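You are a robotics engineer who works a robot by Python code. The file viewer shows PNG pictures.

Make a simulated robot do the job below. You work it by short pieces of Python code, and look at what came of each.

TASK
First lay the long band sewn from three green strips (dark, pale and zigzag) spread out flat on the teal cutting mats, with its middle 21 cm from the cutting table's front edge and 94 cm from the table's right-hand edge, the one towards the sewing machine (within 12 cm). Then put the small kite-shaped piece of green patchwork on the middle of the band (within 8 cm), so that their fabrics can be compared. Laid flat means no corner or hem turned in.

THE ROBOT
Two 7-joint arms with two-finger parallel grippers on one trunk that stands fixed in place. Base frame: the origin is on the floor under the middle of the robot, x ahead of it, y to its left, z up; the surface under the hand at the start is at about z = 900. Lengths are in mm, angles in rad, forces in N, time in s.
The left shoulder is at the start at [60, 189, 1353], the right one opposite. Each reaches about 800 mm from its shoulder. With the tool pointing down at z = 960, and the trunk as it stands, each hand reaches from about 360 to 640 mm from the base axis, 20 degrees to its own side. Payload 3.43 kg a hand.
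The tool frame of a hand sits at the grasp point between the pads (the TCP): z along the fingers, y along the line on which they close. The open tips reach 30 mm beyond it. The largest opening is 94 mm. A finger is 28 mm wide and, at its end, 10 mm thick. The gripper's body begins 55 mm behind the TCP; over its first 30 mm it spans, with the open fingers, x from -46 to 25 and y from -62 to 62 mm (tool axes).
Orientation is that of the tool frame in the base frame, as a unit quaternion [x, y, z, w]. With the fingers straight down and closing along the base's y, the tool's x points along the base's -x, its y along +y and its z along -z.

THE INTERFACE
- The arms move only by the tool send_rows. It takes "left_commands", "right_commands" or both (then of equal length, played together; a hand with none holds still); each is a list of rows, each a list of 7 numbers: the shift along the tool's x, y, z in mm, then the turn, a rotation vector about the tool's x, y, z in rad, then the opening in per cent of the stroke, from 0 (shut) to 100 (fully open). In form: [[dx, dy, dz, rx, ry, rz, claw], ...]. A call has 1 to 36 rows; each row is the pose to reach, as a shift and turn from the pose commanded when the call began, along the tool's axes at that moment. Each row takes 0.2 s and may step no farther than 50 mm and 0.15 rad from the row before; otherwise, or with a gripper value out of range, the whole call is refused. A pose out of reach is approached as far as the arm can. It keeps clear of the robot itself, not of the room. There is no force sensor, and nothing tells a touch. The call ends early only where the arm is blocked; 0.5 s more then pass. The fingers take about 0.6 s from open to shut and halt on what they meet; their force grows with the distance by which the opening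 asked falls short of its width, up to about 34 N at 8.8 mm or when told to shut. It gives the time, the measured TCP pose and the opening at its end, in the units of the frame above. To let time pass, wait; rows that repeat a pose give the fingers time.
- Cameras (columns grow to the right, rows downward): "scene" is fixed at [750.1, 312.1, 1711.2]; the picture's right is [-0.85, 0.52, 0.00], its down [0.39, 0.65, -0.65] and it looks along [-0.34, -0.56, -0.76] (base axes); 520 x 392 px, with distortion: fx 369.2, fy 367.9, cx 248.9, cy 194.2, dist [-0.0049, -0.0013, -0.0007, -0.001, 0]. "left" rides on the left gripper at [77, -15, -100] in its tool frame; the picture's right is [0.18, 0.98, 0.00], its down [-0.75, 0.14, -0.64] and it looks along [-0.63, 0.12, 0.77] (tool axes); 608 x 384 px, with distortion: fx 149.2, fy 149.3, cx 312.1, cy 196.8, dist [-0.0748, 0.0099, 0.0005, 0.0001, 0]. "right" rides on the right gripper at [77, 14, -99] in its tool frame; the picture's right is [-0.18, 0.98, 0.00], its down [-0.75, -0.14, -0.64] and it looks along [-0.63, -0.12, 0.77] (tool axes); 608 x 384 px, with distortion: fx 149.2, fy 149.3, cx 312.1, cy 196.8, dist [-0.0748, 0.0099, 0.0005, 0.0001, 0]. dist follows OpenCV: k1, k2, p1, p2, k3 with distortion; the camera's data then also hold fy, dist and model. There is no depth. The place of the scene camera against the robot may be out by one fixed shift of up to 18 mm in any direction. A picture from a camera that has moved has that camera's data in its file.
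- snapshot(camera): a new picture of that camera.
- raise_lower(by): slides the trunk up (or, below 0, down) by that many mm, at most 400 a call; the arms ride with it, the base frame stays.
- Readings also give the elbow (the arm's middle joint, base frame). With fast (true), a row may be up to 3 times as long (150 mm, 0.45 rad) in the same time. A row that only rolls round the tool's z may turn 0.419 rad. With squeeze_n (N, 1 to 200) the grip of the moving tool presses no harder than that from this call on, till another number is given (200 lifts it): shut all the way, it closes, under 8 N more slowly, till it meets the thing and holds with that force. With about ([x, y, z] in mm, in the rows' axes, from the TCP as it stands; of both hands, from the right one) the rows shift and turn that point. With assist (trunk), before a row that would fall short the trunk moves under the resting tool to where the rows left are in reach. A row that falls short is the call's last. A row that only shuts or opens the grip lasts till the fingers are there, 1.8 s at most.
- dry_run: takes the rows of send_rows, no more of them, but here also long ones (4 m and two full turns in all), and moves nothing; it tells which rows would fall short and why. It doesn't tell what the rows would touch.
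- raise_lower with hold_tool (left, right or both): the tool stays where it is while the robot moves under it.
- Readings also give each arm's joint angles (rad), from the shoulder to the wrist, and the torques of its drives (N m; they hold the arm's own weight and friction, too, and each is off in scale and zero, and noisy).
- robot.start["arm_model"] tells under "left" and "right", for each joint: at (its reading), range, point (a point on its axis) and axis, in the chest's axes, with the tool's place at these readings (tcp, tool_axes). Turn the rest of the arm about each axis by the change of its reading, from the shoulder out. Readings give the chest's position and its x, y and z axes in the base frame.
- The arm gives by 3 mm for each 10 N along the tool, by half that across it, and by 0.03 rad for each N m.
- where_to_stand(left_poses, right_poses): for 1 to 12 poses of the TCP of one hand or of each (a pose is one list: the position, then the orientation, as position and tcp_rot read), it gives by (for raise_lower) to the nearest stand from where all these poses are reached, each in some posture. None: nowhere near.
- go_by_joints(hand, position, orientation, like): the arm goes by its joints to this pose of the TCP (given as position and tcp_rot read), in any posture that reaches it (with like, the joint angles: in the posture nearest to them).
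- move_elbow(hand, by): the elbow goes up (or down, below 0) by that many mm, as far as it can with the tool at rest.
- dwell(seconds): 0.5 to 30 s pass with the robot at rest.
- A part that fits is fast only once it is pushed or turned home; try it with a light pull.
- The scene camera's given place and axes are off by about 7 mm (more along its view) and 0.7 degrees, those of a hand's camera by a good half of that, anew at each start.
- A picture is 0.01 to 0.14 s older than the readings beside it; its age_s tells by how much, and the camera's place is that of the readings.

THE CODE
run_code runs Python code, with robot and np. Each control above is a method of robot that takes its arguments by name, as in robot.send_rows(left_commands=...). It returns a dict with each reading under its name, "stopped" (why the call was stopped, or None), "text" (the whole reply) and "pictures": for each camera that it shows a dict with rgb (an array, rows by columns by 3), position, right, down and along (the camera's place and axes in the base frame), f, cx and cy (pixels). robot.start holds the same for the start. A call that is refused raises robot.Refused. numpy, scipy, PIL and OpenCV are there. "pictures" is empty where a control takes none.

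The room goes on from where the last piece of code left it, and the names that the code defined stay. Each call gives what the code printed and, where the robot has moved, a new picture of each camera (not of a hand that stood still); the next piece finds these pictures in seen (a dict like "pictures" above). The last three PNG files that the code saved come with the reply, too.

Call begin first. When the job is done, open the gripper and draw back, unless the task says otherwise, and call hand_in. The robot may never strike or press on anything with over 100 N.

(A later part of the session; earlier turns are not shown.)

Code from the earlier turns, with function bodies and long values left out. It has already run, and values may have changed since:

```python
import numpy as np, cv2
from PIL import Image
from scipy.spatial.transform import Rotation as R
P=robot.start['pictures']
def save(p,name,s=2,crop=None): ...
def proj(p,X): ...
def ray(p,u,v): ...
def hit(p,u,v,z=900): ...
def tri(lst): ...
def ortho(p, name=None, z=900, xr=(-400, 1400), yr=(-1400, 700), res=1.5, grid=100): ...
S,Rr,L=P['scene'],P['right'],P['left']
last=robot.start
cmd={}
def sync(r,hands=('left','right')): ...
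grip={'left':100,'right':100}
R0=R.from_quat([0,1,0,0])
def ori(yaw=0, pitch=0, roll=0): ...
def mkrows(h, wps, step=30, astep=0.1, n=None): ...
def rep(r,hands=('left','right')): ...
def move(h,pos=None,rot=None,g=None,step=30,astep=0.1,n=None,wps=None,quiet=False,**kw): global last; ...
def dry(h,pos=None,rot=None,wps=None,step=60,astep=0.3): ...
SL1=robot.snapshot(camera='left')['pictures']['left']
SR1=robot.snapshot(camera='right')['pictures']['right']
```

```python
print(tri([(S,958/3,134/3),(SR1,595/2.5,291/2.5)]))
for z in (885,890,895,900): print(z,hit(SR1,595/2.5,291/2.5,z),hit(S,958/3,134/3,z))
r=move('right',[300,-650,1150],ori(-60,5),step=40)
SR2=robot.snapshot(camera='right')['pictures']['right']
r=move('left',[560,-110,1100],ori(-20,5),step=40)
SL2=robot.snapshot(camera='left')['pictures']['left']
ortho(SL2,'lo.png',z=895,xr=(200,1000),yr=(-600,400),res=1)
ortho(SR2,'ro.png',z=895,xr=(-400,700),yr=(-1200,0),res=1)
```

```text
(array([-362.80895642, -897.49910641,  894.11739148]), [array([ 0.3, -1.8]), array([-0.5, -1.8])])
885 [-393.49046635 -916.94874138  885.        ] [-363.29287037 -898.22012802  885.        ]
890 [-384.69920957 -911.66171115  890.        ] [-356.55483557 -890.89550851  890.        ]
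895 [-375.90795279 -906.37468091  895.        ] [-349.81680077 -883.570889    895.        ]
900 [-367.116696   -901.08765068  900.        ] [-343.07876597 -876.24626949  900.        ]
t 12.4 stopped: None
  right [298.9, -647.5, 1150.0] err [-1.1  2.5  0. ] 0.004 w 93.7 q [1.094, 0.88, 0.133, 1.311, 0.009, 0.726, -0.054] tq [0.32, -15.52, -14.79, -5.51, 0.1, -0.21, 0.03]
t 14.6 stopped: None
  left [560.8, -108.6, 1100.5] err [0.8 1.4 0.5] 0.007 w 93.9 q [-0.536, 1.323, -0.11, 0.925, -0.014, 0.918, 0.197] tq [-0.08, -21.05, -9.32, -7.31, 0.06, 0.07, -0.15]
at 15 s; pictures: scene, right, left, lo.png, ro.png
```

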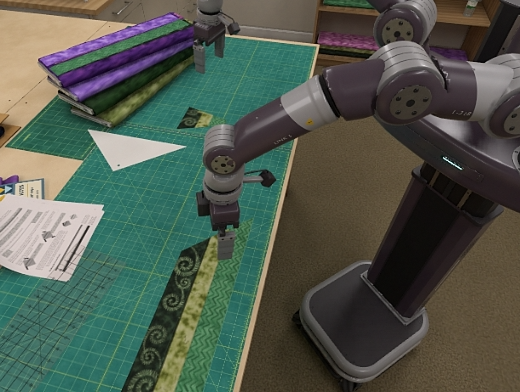

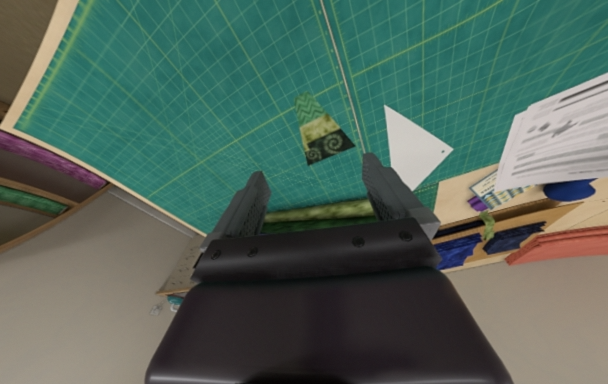

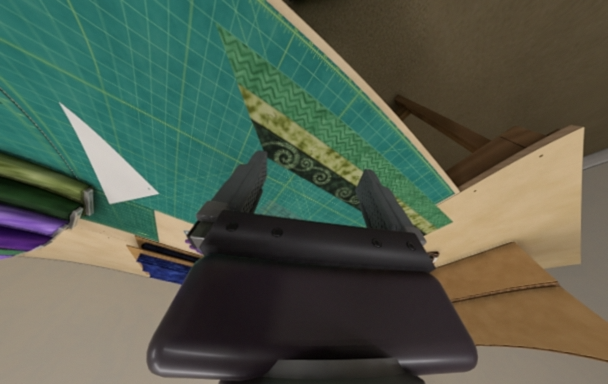

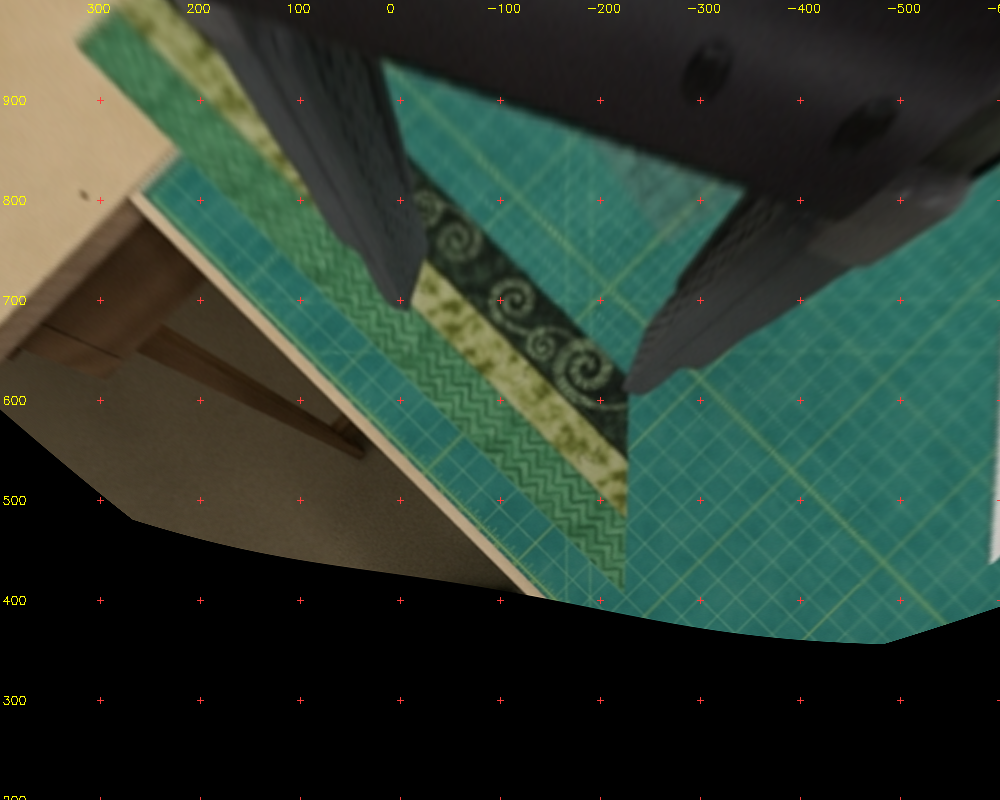

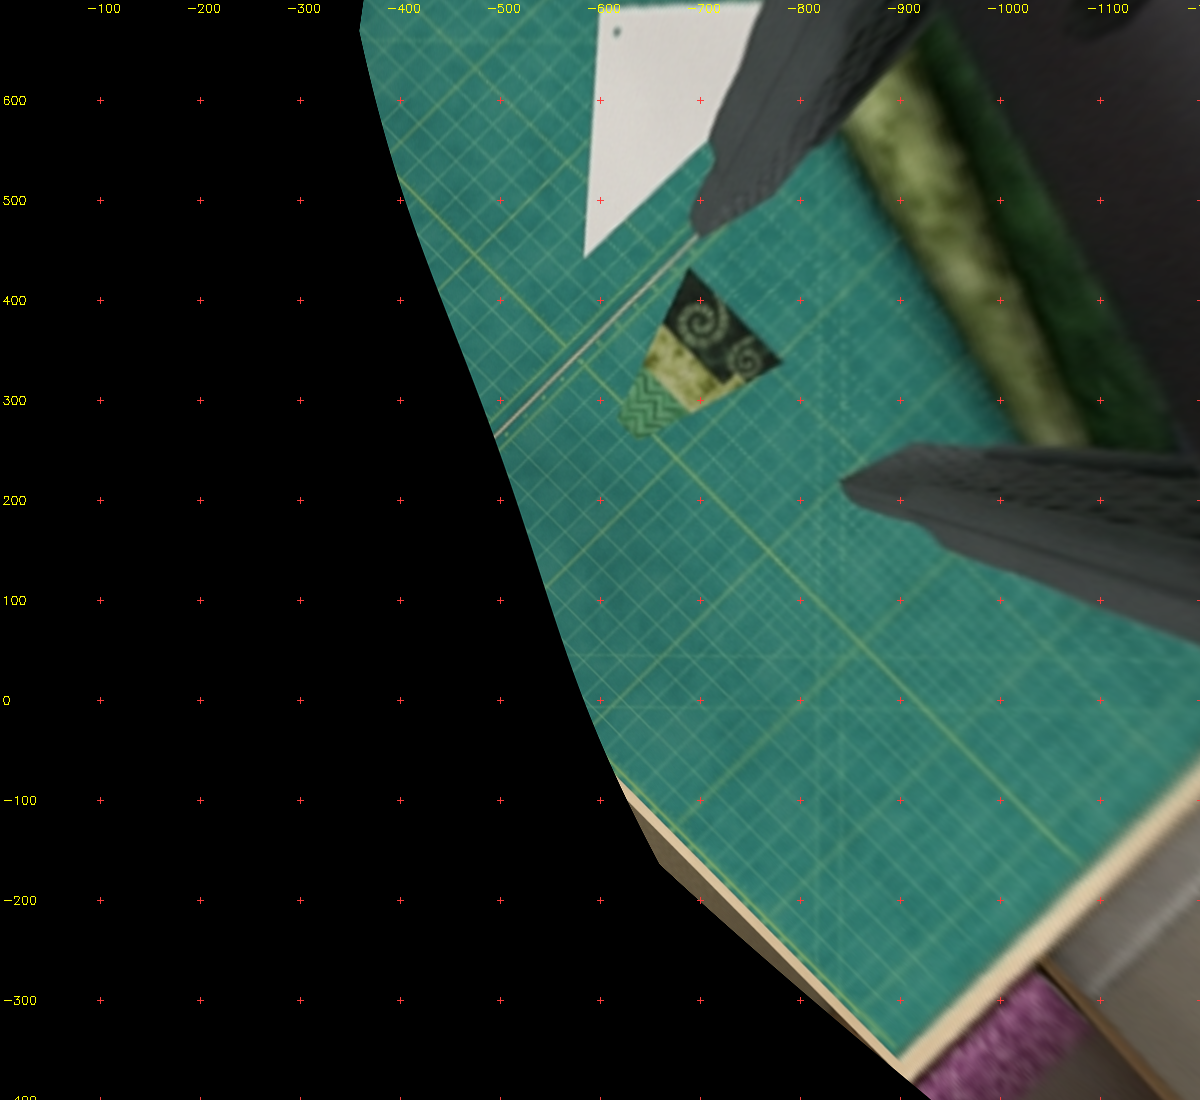

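```python
O=np.array([-372.,-903.]); U=np.array([1,1])/2**.5; V=np.array([1,-1])/2**.5
def uv(p): d=np.array(p[:2])-O; return np.round([d@U,d@V],1)
def xy(u,v,z): return np.array([*(O+u*U+v*V),z])
r=move('left',[480,200,1150],ori(-30,5),step=40)
r=move('right',[470,-230,1150],ori(-90,0),step=40)
A1=robot.snapshot(camera='right')['pictures']['right']
dry('right',wps=[([470,-205,925],ori(-90),None),([162,-576,925],None,None)])
r=move('right',[470,-230,1060],step=30)
A2=robot.snapshot(camera='right')['pictures']['right']
r=move('right',[470,-230,985],step=30)
A3=robot.snapshot(camera='right')['pictures']['right']
print(r['text'])
ortho(A3,'ro.png',z=897,xr=(300,700),yr=(-450,-50),res=0.5,grid=50)
```

```text
t 16.9 stopped: None
  left [480.5, 201.6, 1150.6] err [0.5 1.6 0.6] 0.007 w 93.9 q [0.059, 0.642, 0.182, 1.777, 0.115, 0.468, -0.679] tq [-1.27, -14.34, -7.68, -5.79, 0.05, 0.2, -0.12]
t 20.4 stopped: None
  right [468.6, -226.7, 1149.2] err [-1.4  3.3 -0.8] 0.003 w 93.7 q [0.093, 0.585, 0.314, 1.676, -0.007, 0.565, 1.482] tq [0.37, -13.03, -12.86, -4.21, 0.14, -0.1, -0.01]
every row is in reach
t 21.5 stopped: None
  right [468.4, -228.0, 1059.5] err [-1.6  2.  -0.5] 0.003 w 93.7 q [0.093, 0.787, 0.387, 1.574, -0.009, 0.393, 1.485] tq [-0.41, -14.42, -11.89, -3.19, 0.07, -0.12, 0.07]
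t 22.6 stopped: None
  right [468.1, -228.8, 984.3] err [-1.9  1.2 -0.7] 0.003 w 93.7 q [0.094, 0.993, 0.415, 1.431, -0.01, 0.3, 1.485] tq [-0.01, -15.07, -11.33, -2.55, 0.06, -0.16, 0.06]
clock: 22.6
left_position: [481.4, 203.0, 1150.5]
left_tcp_rot: [0.256, 0.966, -0.012, 0.041]
left_grip_width: 93.9
left_joint angles: [0.058, 0.641, 0.182, 1.78, 0.106, 0.468, -0.67]
left_joint torques: [-0.69, -14.31, -7.73, -5.6, 0.04, 0.2, -0.1]
left_elbow: [294.1, 201.0, 1570.7]
right_position: [468.1, -228.8, 984.3]
right_tcp_rot: [0.706, 0.708, -0.001, 0.0]
right_grip_width: 93.7
right_joint angles: [0.094, 0.993, 0.415, 1.431, -0.01, 0.3, 1.485]
right_joint torques: [-0.01, -15.07, -11.33, -2.55, 0.06, -0.16, 0.06]
right_elbow: [353.1, -217.3, 1439.2]
right joints allow a turn about the tool's z of: [1.396, -4.363]
trunk travel left (down, up): [-933.0, 57.0]
chest position: [4.0, -0.8, 1360.2]
chest axes: [[1.0, 0.0, -0.0023], [0.0, 1.0, 0.0001], [0.0023, -0.0001, 1.0]]
at 23 s; pictures: scene, right, left, ro.png
```

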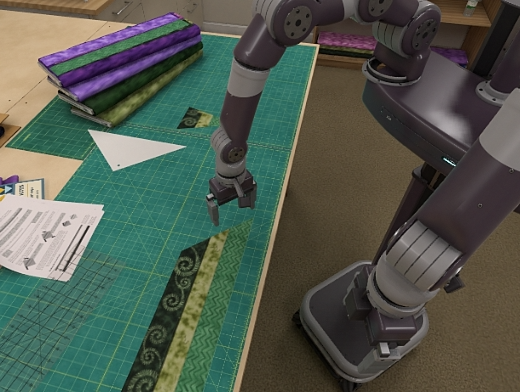

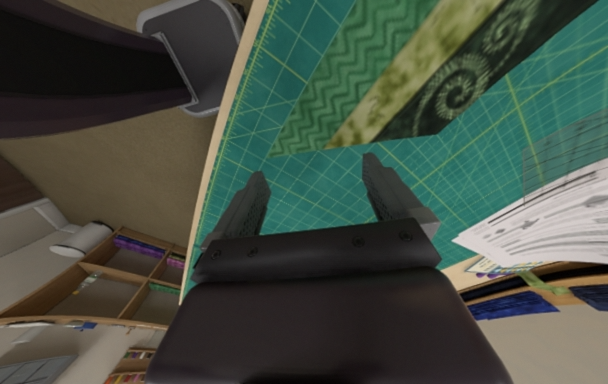

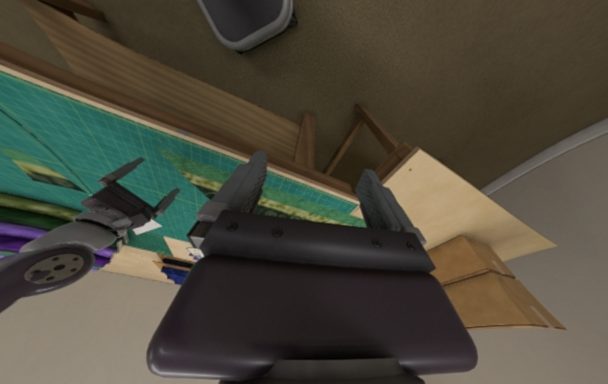

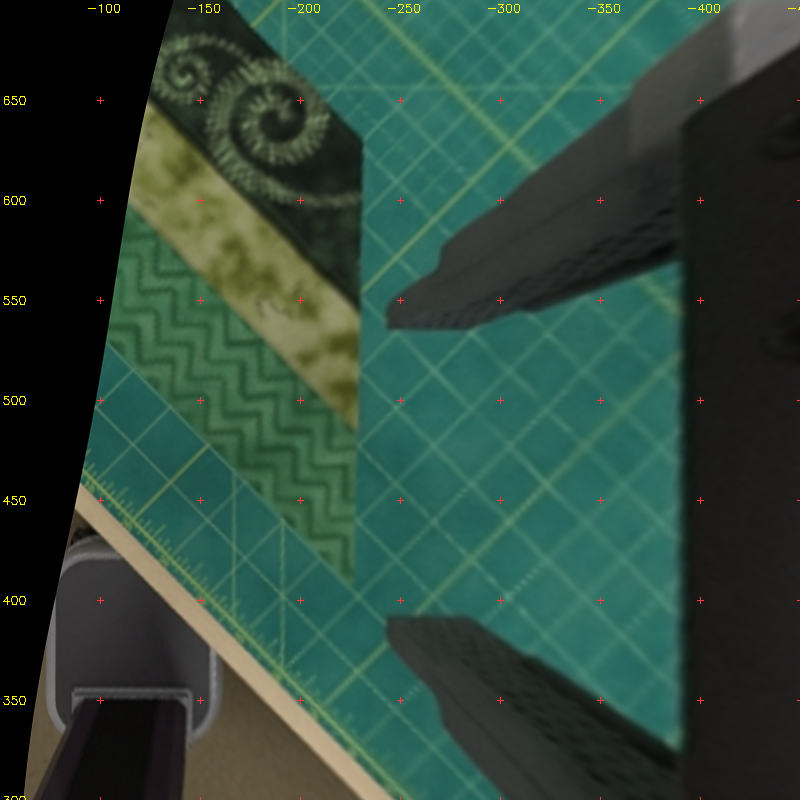

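```python
def gray(im): return cv2.cvtColor(im,cv2.COLOR_RGB2GRAY).astype(np.float32)
def hp(g): return cv2.GaussianBlur(g,(0,0),1.5)-cv2.GaussianBlur(g,(0,0),10)
for a,b in ((A1,A3),(A2,A3),(A1,A2)):
    out=[]
    for z in range(888,912,2):
        kw=dict(z=z,xr=(380,660),yr=(-240,-135),res=0.5,grid=0)
        ga=hp(gray(ortho(a,**kw))); gb=hp(gray(ortho(b,**kw)))
        m=cv2.matchTemplate(ga,gb[14:-14,14:-14],cv2.TM_CCOEFF_NORMED)
        i=np.unravel_index(m.argmax(),m.shape)
        out.append((z,round(float(m.max()),3),(int(i[0])-14,int(i[1])-14)))
    print(out)
```

```text
[(888, 0.597, (13, 0)), (890, 0.613, (12, 0)), (892, 0.634, (10, 0)), (894, 0.663, (8, 0)), (896, 0.703, (7, 0)), (898, 0.758, (6, 1)), (900, 0.819, (5, 1)), (902, 0.874, (4, 2)), (904, 0.929, (3, 2)), (906, 0.966, (3, 2)), (908, 0.98, (2, 2)), (910, 0.962, (1, 2))]
[(888, 0.706, (7, -2)), (890, 0.729, (6, -2)), (892, 0.753, (5, -2)), (894, 0.784, (5, -2)), (896, 0.818, (5, -1)), (898, 0.859, (4, -1)), (900, 0.894, (3, -1)), (902, 0.927, (3, -1)), (904, 0.955, (3, 0)), (906, 0.975, (3, 0)), (908, 0.99, (2, 0)), (910, 0.987, (2, 0))]
[(888, 0.87, (2, 1)), (890, 0.888, (2, 1)), (892, 0.907, (2, 2)), (894, 0.925, (2, 2)), (896, 0.941, (1, 2)), (898, 0.956, (1, 2)), (900, 0.969, (1, 2)), (902, 0.976, (1, 2)), (904, 0.983, (0, 2)), (906, 0.987, (0, 2)), (908, 0.985, (0, 2)), (910, 0.98, (0, 3))]
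at 23 s; pictures: none, as the robot has not moved
```

```python
sync(last,('right',))
r=move('right',[470,-275,955],ori(-90),step=15)
base_err=r['right_position'][2]-955
for z in np.arange(950,925,-2.0):
    r=move('right',[470,-275,z],quiet=True)
    e=r['right_position'][2]-z-base_err
    print(z,r['right_position'],round(e,1),r['right_joint torques'],r['chest position'])
    if e>1.8: break
```

```text
t 23.9 stopped: None
  right [471.7, -274.5, 954.0] err [ 1.7  0.5 -1. ] 0.003 w 93.7 q [0.204, 1.103, 0.4, 1.33, -0.009, 0.305, 1.372] tq [-0.41, -15.57, -11.14, -2.49, 0.01, -0.14, 0.08]
950.0 [470.2, -275.4, 950.6] 1.6 [-0.41, -15.08, -12.02, -2.97, 0.08, -0.06, 0.12] [2.5, -1.2, 1361.0]
948.0 [471.8, -272.9, 948.3] 1.3 [-0.04, -15.46, -11.61, -3.02, 0.1, -0.15, 0.0] [2.5, -1.1, 1361.0]
946.0 [470.9, -273.4, 946.7] 1.7 [-0.36, -15.62, -11.27, -2.6, 0.04, -0.15, 0.04] [2.5, -1.1, 1361.0]
944.0 [471.0, -272.7, 945.0] 2.0 [-0.05, -15.3, -11.51, -3.05, 0.08, -0.17, 0.02] [2.4, -1.0, 1361.0]
at 26 s; pictures: scene, right
```

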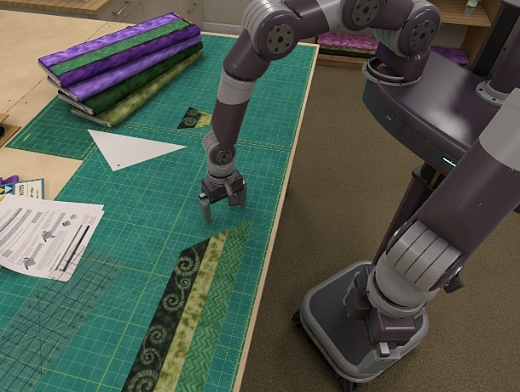

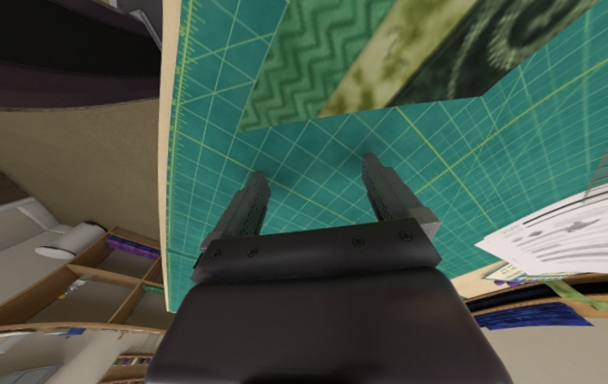

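```python
A4=seen['right']
for z in np.arange(942,924,-2.0):
    r=move('right',[470,-275,z],quiet=True)
    e=r['right_position'][2]-z
    print(z,r['right_position'],round(e,1),r['right_joint torques'],r['right_joint angles'])
    if e>2.5 or r['right_joint torques'][1]>-12: break
```

```text
942.0 [472.9, -274.4, 941.4] -0.6 [0.17, -15.48, -11.31, -2.83, 0.07, -0.18, 0.01] [0.202, 1.145, 0.396, 1.297, -0.01, 0.302, 1.375]
940.0 [472.2, -273.5, 940.0] 0.0 [-0.25, -15.31, -11.7, -2.96, 0.04, -0.16, 0.07] [0.202, 1.152, 0.396, 1.292, -0.01, 0.302, 1.377]
938.0 [471.9, -274.4, 938.1] 0.1 [-0.25, -15.35, -11.31, -2.65, 0.04, -0.17, 0.06] [0.202, 1.155, 0.398, 1.29, -0.01, 0.297, 1.375]
936.0 [471.8, -273.4, 935.4] -0.6 [-0.11, -15.33, -11.6, -2.91, 0.1, -0.14, 0.04] [0.202, 1.162, 0.398, 1.285, -0.01, 0.295, 1.377]
934.0 [470.4, -273.9, 933.3] -0.7 [0.04, -15.3, -11.65, -2.85, 0.1, -0.15, 0.07] [0.202, 1.169, 0.398, 1.279, -0.01, 0.293, 1.375]
932.0 [471.4, -272.8, 932.1] 0.1 [0.14, -15.32, -11.22, -2.64, 0.11, -0.14, -0.01] [0.202, 1.175, 0.396, 1.274, -0.01, 0.293, 1.375]
930.0 [471.4, -273.0, 932.0] 2.0 [0.41, -12.95, -10.26, -2.7, 0.15, 0.01, -0.02] [0.204, 1.178, 0.396, 1.271, -0.007, 0.295, 1.37]
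928.0 [471.4, -273.0, 932.0] 4.0 [0.45, -11.66, -9.09, -2.7, 0.13, -0.37, -0.01] [0.204, 1.182, 0.393, 1.265, -0.002, 0.3, 1.363]
at 30 s; pictures: scene, right
```

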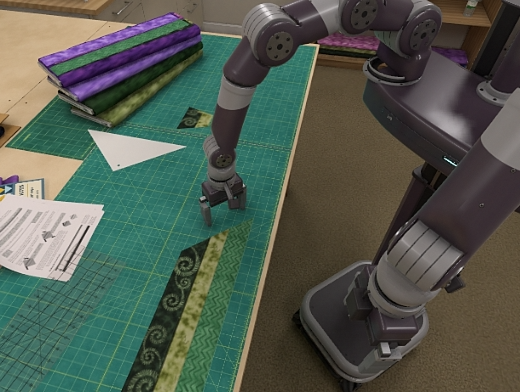

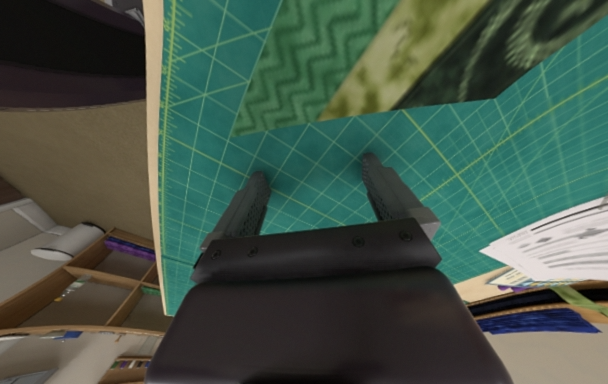

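```python
T0=seen['right']
r=move('right',[470,-275,950],step=15,quiet=True)
r=move('right',[494,-209,948],step=20)
T1=robot.snapshot(camera='right')['pictures']['right']
for z in (940,936,934,932,930):
    r=move('right',[494,-209,z],quiet=True)
    print(z,r['right_position'],r['right_joint torques'])
T2=robot.snapshot(camera='right')['pictures']['right']
save(T2,'r.png',4,(150,30,480,260))
```

```text
t 32.4 stopped: None
  right [494.6, -207.2, 947.4] err [ 0.6  1.8 -0.6] 0.004 w 93.7 q [0.04, 1.161, 0.374, 1.251, -0.012, 0.356, 1.539] tq [0.75, -16.11, -11.67, -2.87, 0.18, -0.17, 0.01]
940 [495.7, -206.9, 939.9] [0.07, -16.19, -11.6, -2.78, 0.11, -0.19, -0.01]
936 [494.7, -206.4, 936.0] [0.31, -15.82, -11.83, -2.99, 0.13, -0.11, 0.02]
934 [494.5, -206.6, 933.5] [-0.38, -15.47, -12.21, -3.51, 0.03, -0.09, 0.08]
932 [495.5, -207.4, 932.9] [0.35, -14.37, -10.87, -3.29, 0.2, -0.37, 0.01]
930 [495.6, -207.5, 932.9] [0.75, -12.84, -10.44, -3.12, 0.06, -0.46, 0.02]
at 35 s; pictures: scene, right, r.png
```

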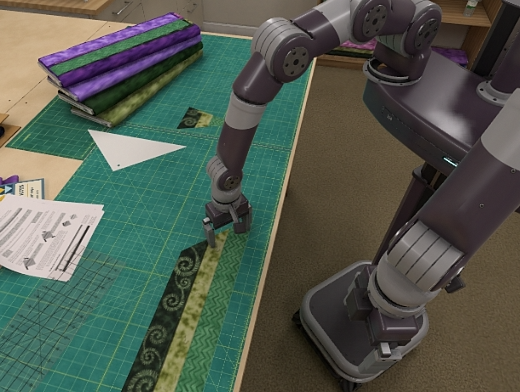

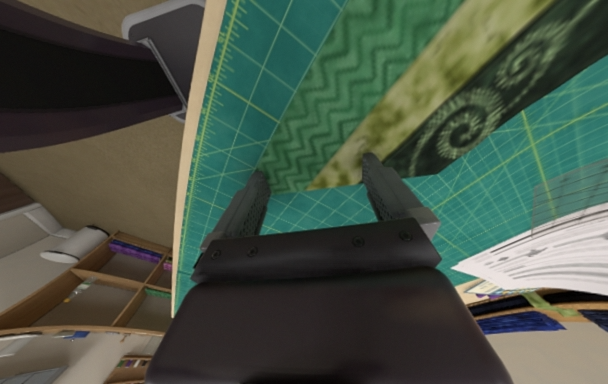

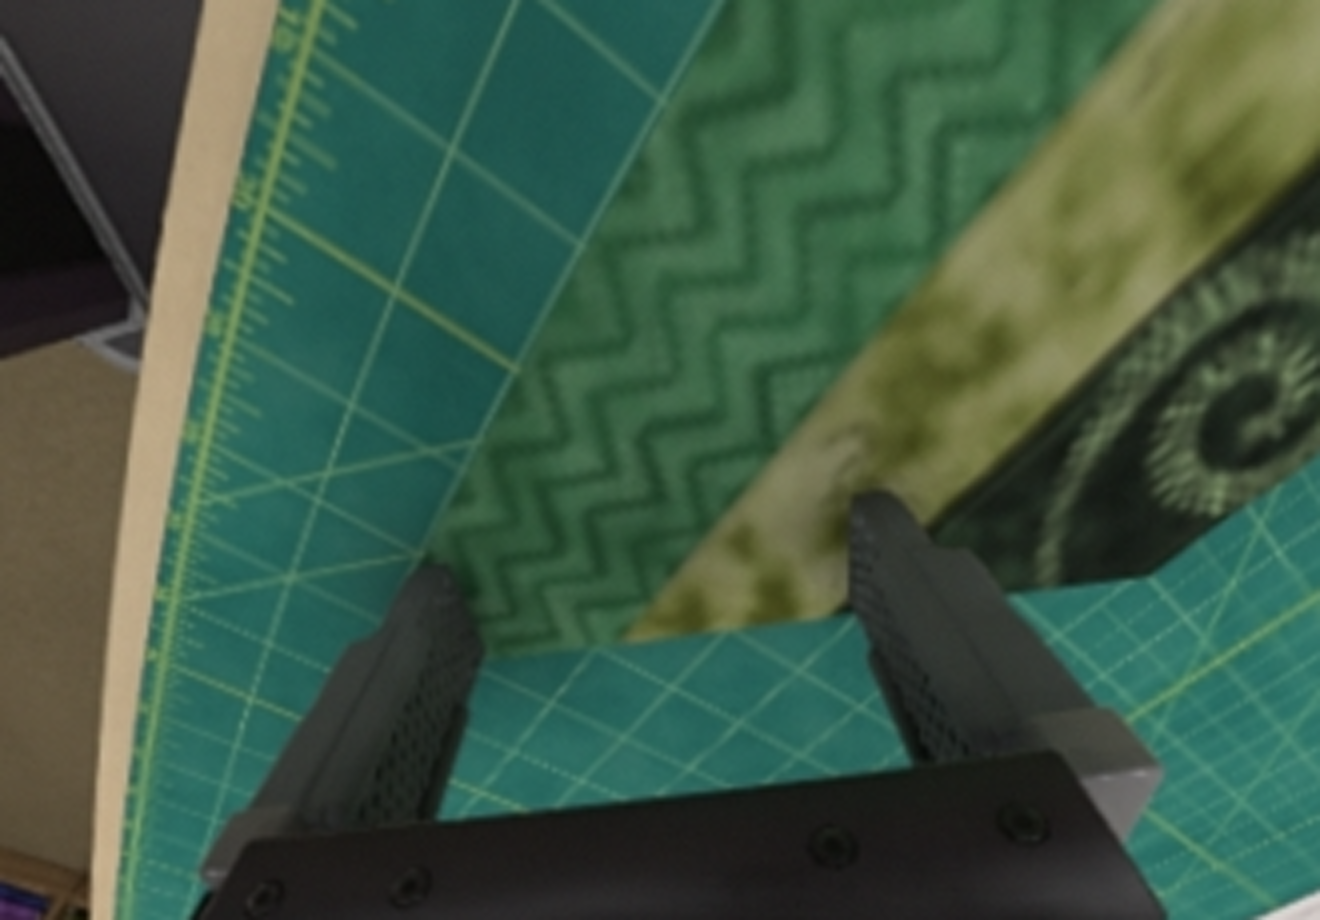

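```python
p=cmd['right'][0].copy()
p[:2]-=30*U
r=move('right',p,step=5)
T3=robot.snapshot(camera='right')['pictures']['right']
save(T3,'r.png',4,(150,30,480,260))
Sx=robot.snapshot(camera='scene')['pictures']['scene']
save(Sx,'s.png',4,(100,170,300,392))
```

```text
t 37.0 stopped: None
  right [475.2, -228.8, 933.7] err [2.4 1.4 3.7] 0.0 w 93.6 q [0.098, 1.164, 0.41, 1.276, -0.002, 0.29, 1.475] tq [1.29, -11.67, -7.67, -1.02, -0.25, 0.39, 0.03]
at 37 s; pictures: scene, right, r.png, s.png
```

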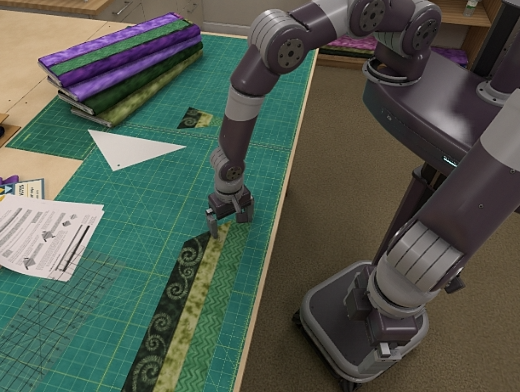

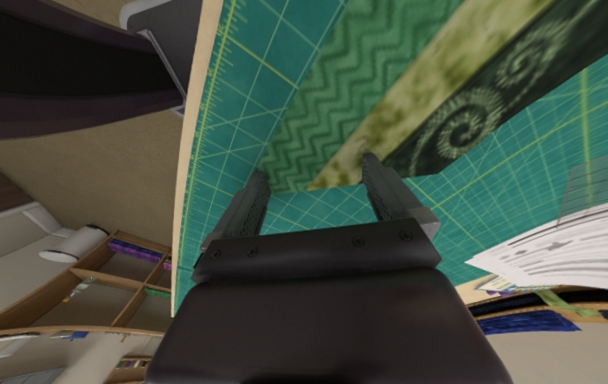

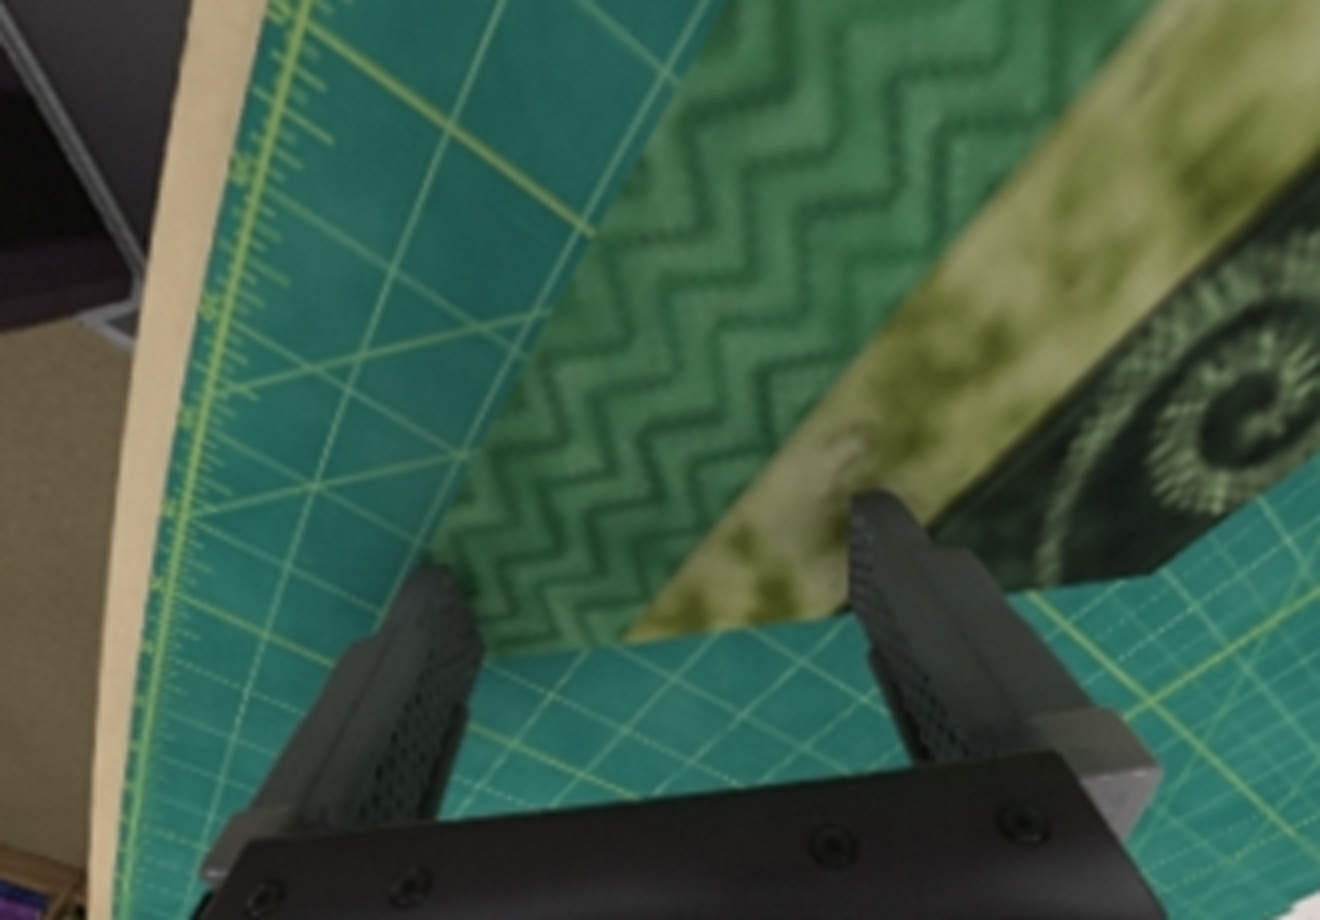

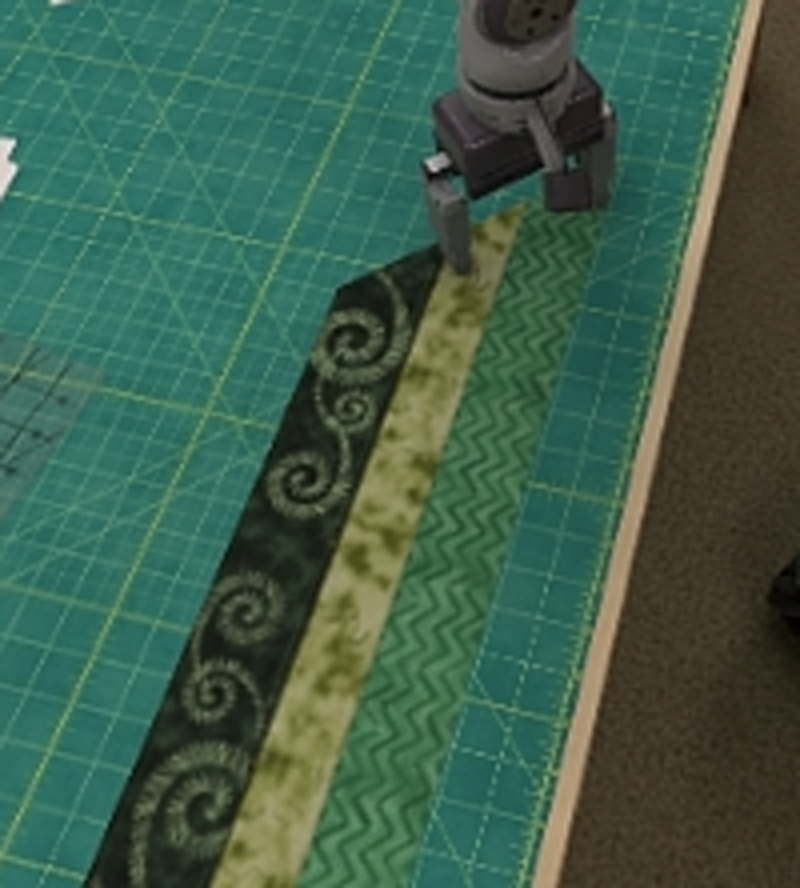

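```python
r=move('left',[610,130,1200],ori(0,15),step=30)
p=cmd['right'][0].copy(); p[2]=931
p[:2]-=130*U
r=move('right',p,step=7)
Lx=robot.snapshot(camera='left')['pictures']['left']
ortho(Lx,'lo.png',z=902,xr=(300,1300),yr=(-600,600),res=1)
```

```text
t 39.4 stopped: None
  left [609.9, 130.3, 1200.6] err [-0.1  0.3  0.6] 0.002 w 93.9 q [-0.117, 0.846, 0.03, 1.361, -0.049, 0.644, 0.152] tq [-0.59, -18.0, -8.91, -7.23, -0.07, -0.11, -0.04]
t 43.5 stopped: None
  right [382.4, -319.8, 932.3] err [1.5 2.3 1.3] 0.003 w 93.6 q [0.389, 1.087, 0.492, 1.515, -0.021, 0.044, 1.204] tq [1.31, -10.45, -5.62, -0.11, -0.03, 0.35, 0.03]
at 44 s; pictures: scene, right, left, lo.png
```

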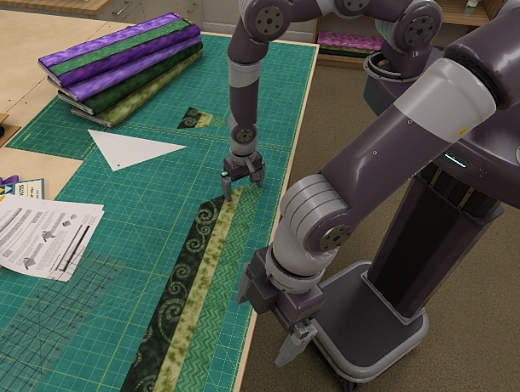

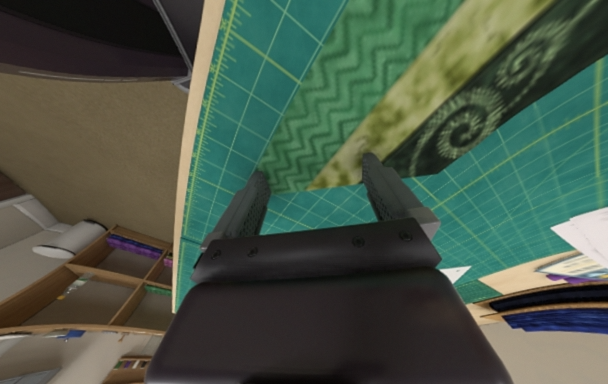

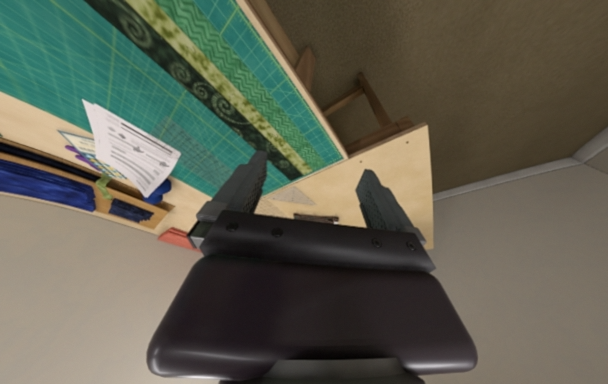

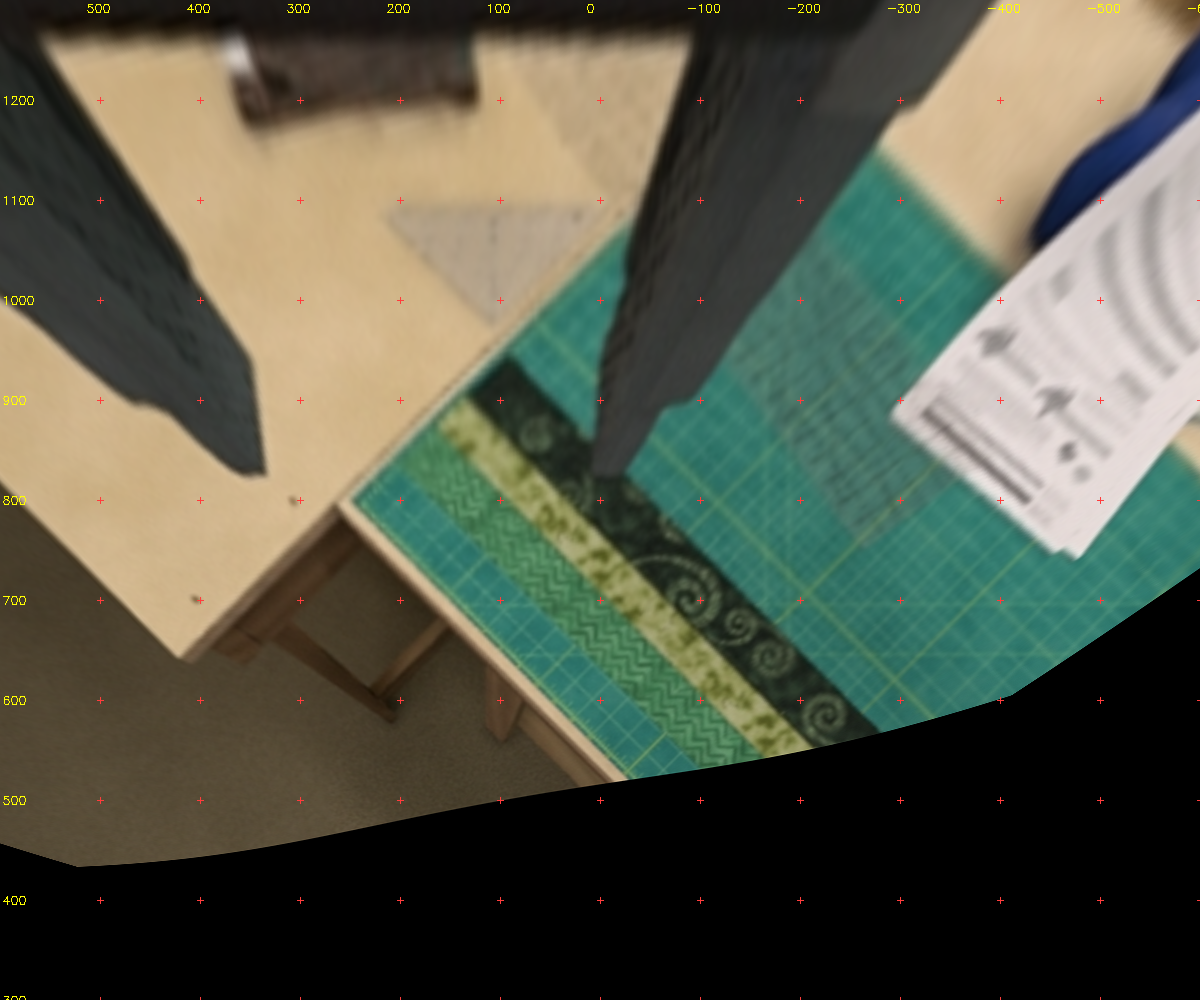

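```python
O=np.array([-356.,-893.])
print(uv(hit(SR2,*[0.5,129],905)), uv(hit(SR1,595/2.5,291/2.5,905)))
r=move('left',[480,-20,1200],ori(-45,10),step=30)
p=cmd['right'][0].copy(); p[2]=931
p[:2]+=-100*U+35*V
r=move('right',p,step=6)
def orthoT(p,name=None,z=902,ur=(300,1750),vr=(-50,550),res=1.0,grid=100):
    us=np.arange(ur[1],ur[0],-res); vs=np.arange(vr[1],vr[0],-res)
    Uu,Vv=np.meshgrid(us,vs)
    X=np.stack([O[0]+Uu*U[0]+Vv*V[0],O[1]+Uu*U[1]+Vv*V[1],np.full_like(Uu,z)],-1)
    q=proj(p,X).astype(np.float32)
    im=np.ascontiguousarray(cv2.remap(p['rgb'],q[...,0],q[...,1],cv2.INTER_CUBIC))
    if grid:
        for v in range(int(np.ceil(vr[0]/grid))*grid,vr[1],grid):
            for u in range(int(np.ceil(ur[0]/grid))*grid,ur[1],grid):
                cv2.drawMarker(im,(int((ur[1]-u)/res),int((vr[1]-v)/res)),(255,60,60),cv2.MARKER_CROSS,6,1)
            cv2.putText(im,str(v),(2,int((vr[1]-v)/res)+4),cv2.FONT_HERSHEY_SIMPLEX,0.4,(255,255,0),1)
        for u in range(int(np.ceil(ur[0]/grid))*grid,ur[1],grid):
            cv2.putText(im,str(u),(int((ur[1]-u)/res)-14,12),cv2.FONT_HERSHEY_SIMPLEX,0.4,(255,255,0),1)
    if name: Image.fromarray(im).save(name)
    return im
def snap(c): return robot.snapshot(camera=c)['pictures'][c]
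Image.fromarray(np.vstack([orthoT(snap('left')),orthoT(snap('scene'))])).save('o.png')
```

```text
[-11.5   0.6] [-3.6  0.3]
t 45.7 stopped: None
  left [480.5, -19.4, 1201.9] err [0.5 0.6 1.9] 0.005 w 93.9 q [-0.435, 0.632, 0.143, 1.656, 0.119, 0.546, -0.447] tq [-0.19, -14.85, -8.35, -6.76, 0.14, 0.11, -0.11]
t 49.8 stopped: None
  right [335.2, -416.2, 932.4] err [0.3 1.4 1.4] 0.003 w 93.7 q [0.691, 1.112, 0.456, 1.501, 0.003, 0.072, 0.876] tq [1.7, -11.84, -8.56, -1.97, -0.03, -0.28, 0.11]
at 50 s; pictures: scene, right, left, o.png
```

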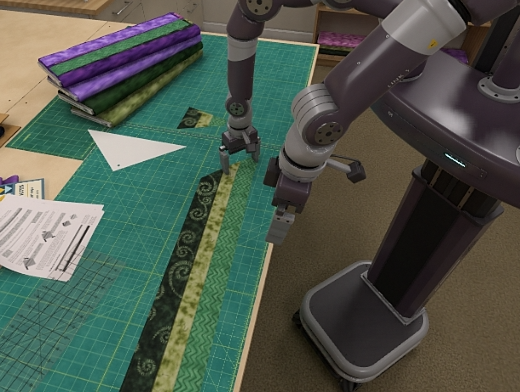

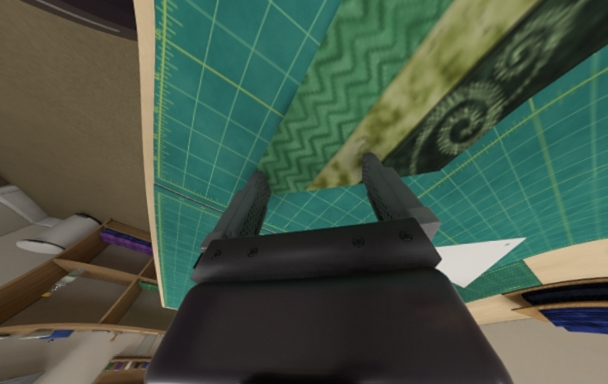

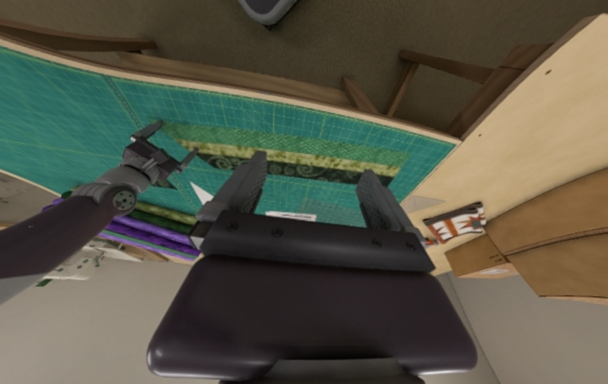

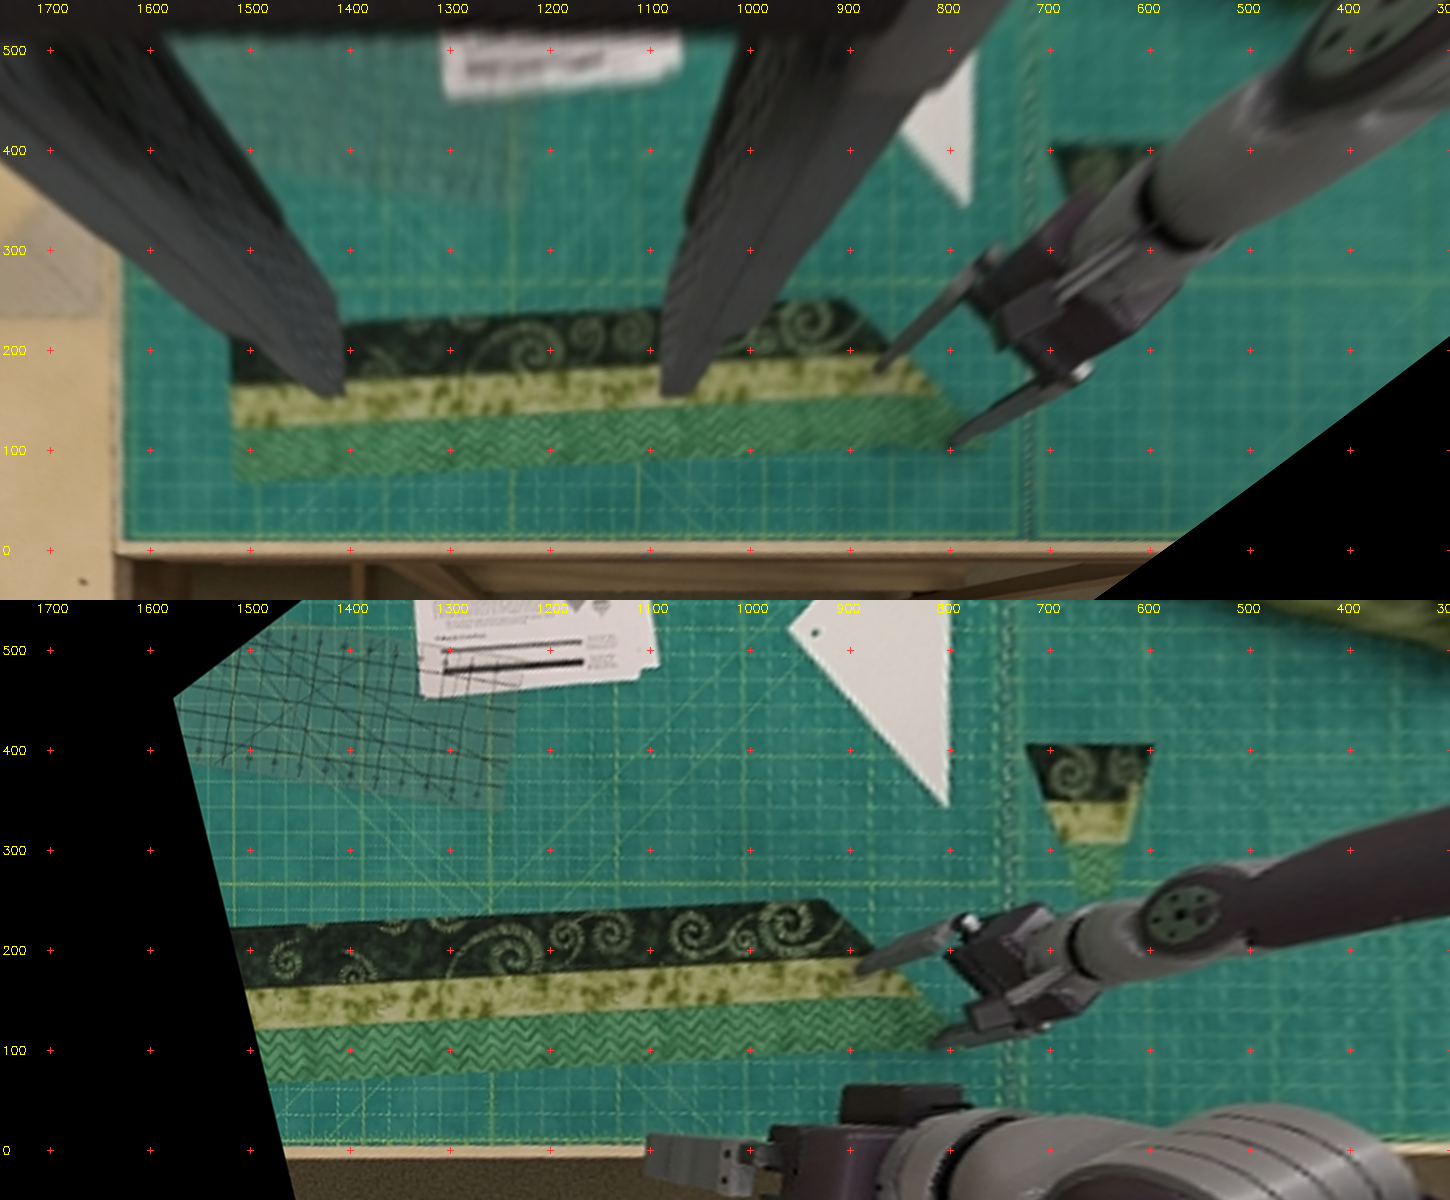

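```python
p=cmd['right'][0].copy()
p[:2]+=-55*U+23*V
r=move('right',p,step=4)
kw=dict(ur=(500,1100),vr=(-20,330),res=0.6,grid=50)
Image.fromarray(np.vstack([orthoT(snap('left'),**kw),orthoT(snap('scene'),**kw)])).save('o.png')
save(snap('right'),'r.png',4,(150,30,480,260))
```

```text
t 53.0 stopped: None
  right [313.3, -472.3, 932.3] err [1.  0.5 1.3] 0.002 w 93.7 q [0.843, 1.148, 0.415, 1.431, 0.005, 0.145, 0.721] tq [1.77, -12.22, -9.64, -2.51, -0.12, -0.36, 0.09]
at 53 s; pictures: scene, right, o.png, r.png
```

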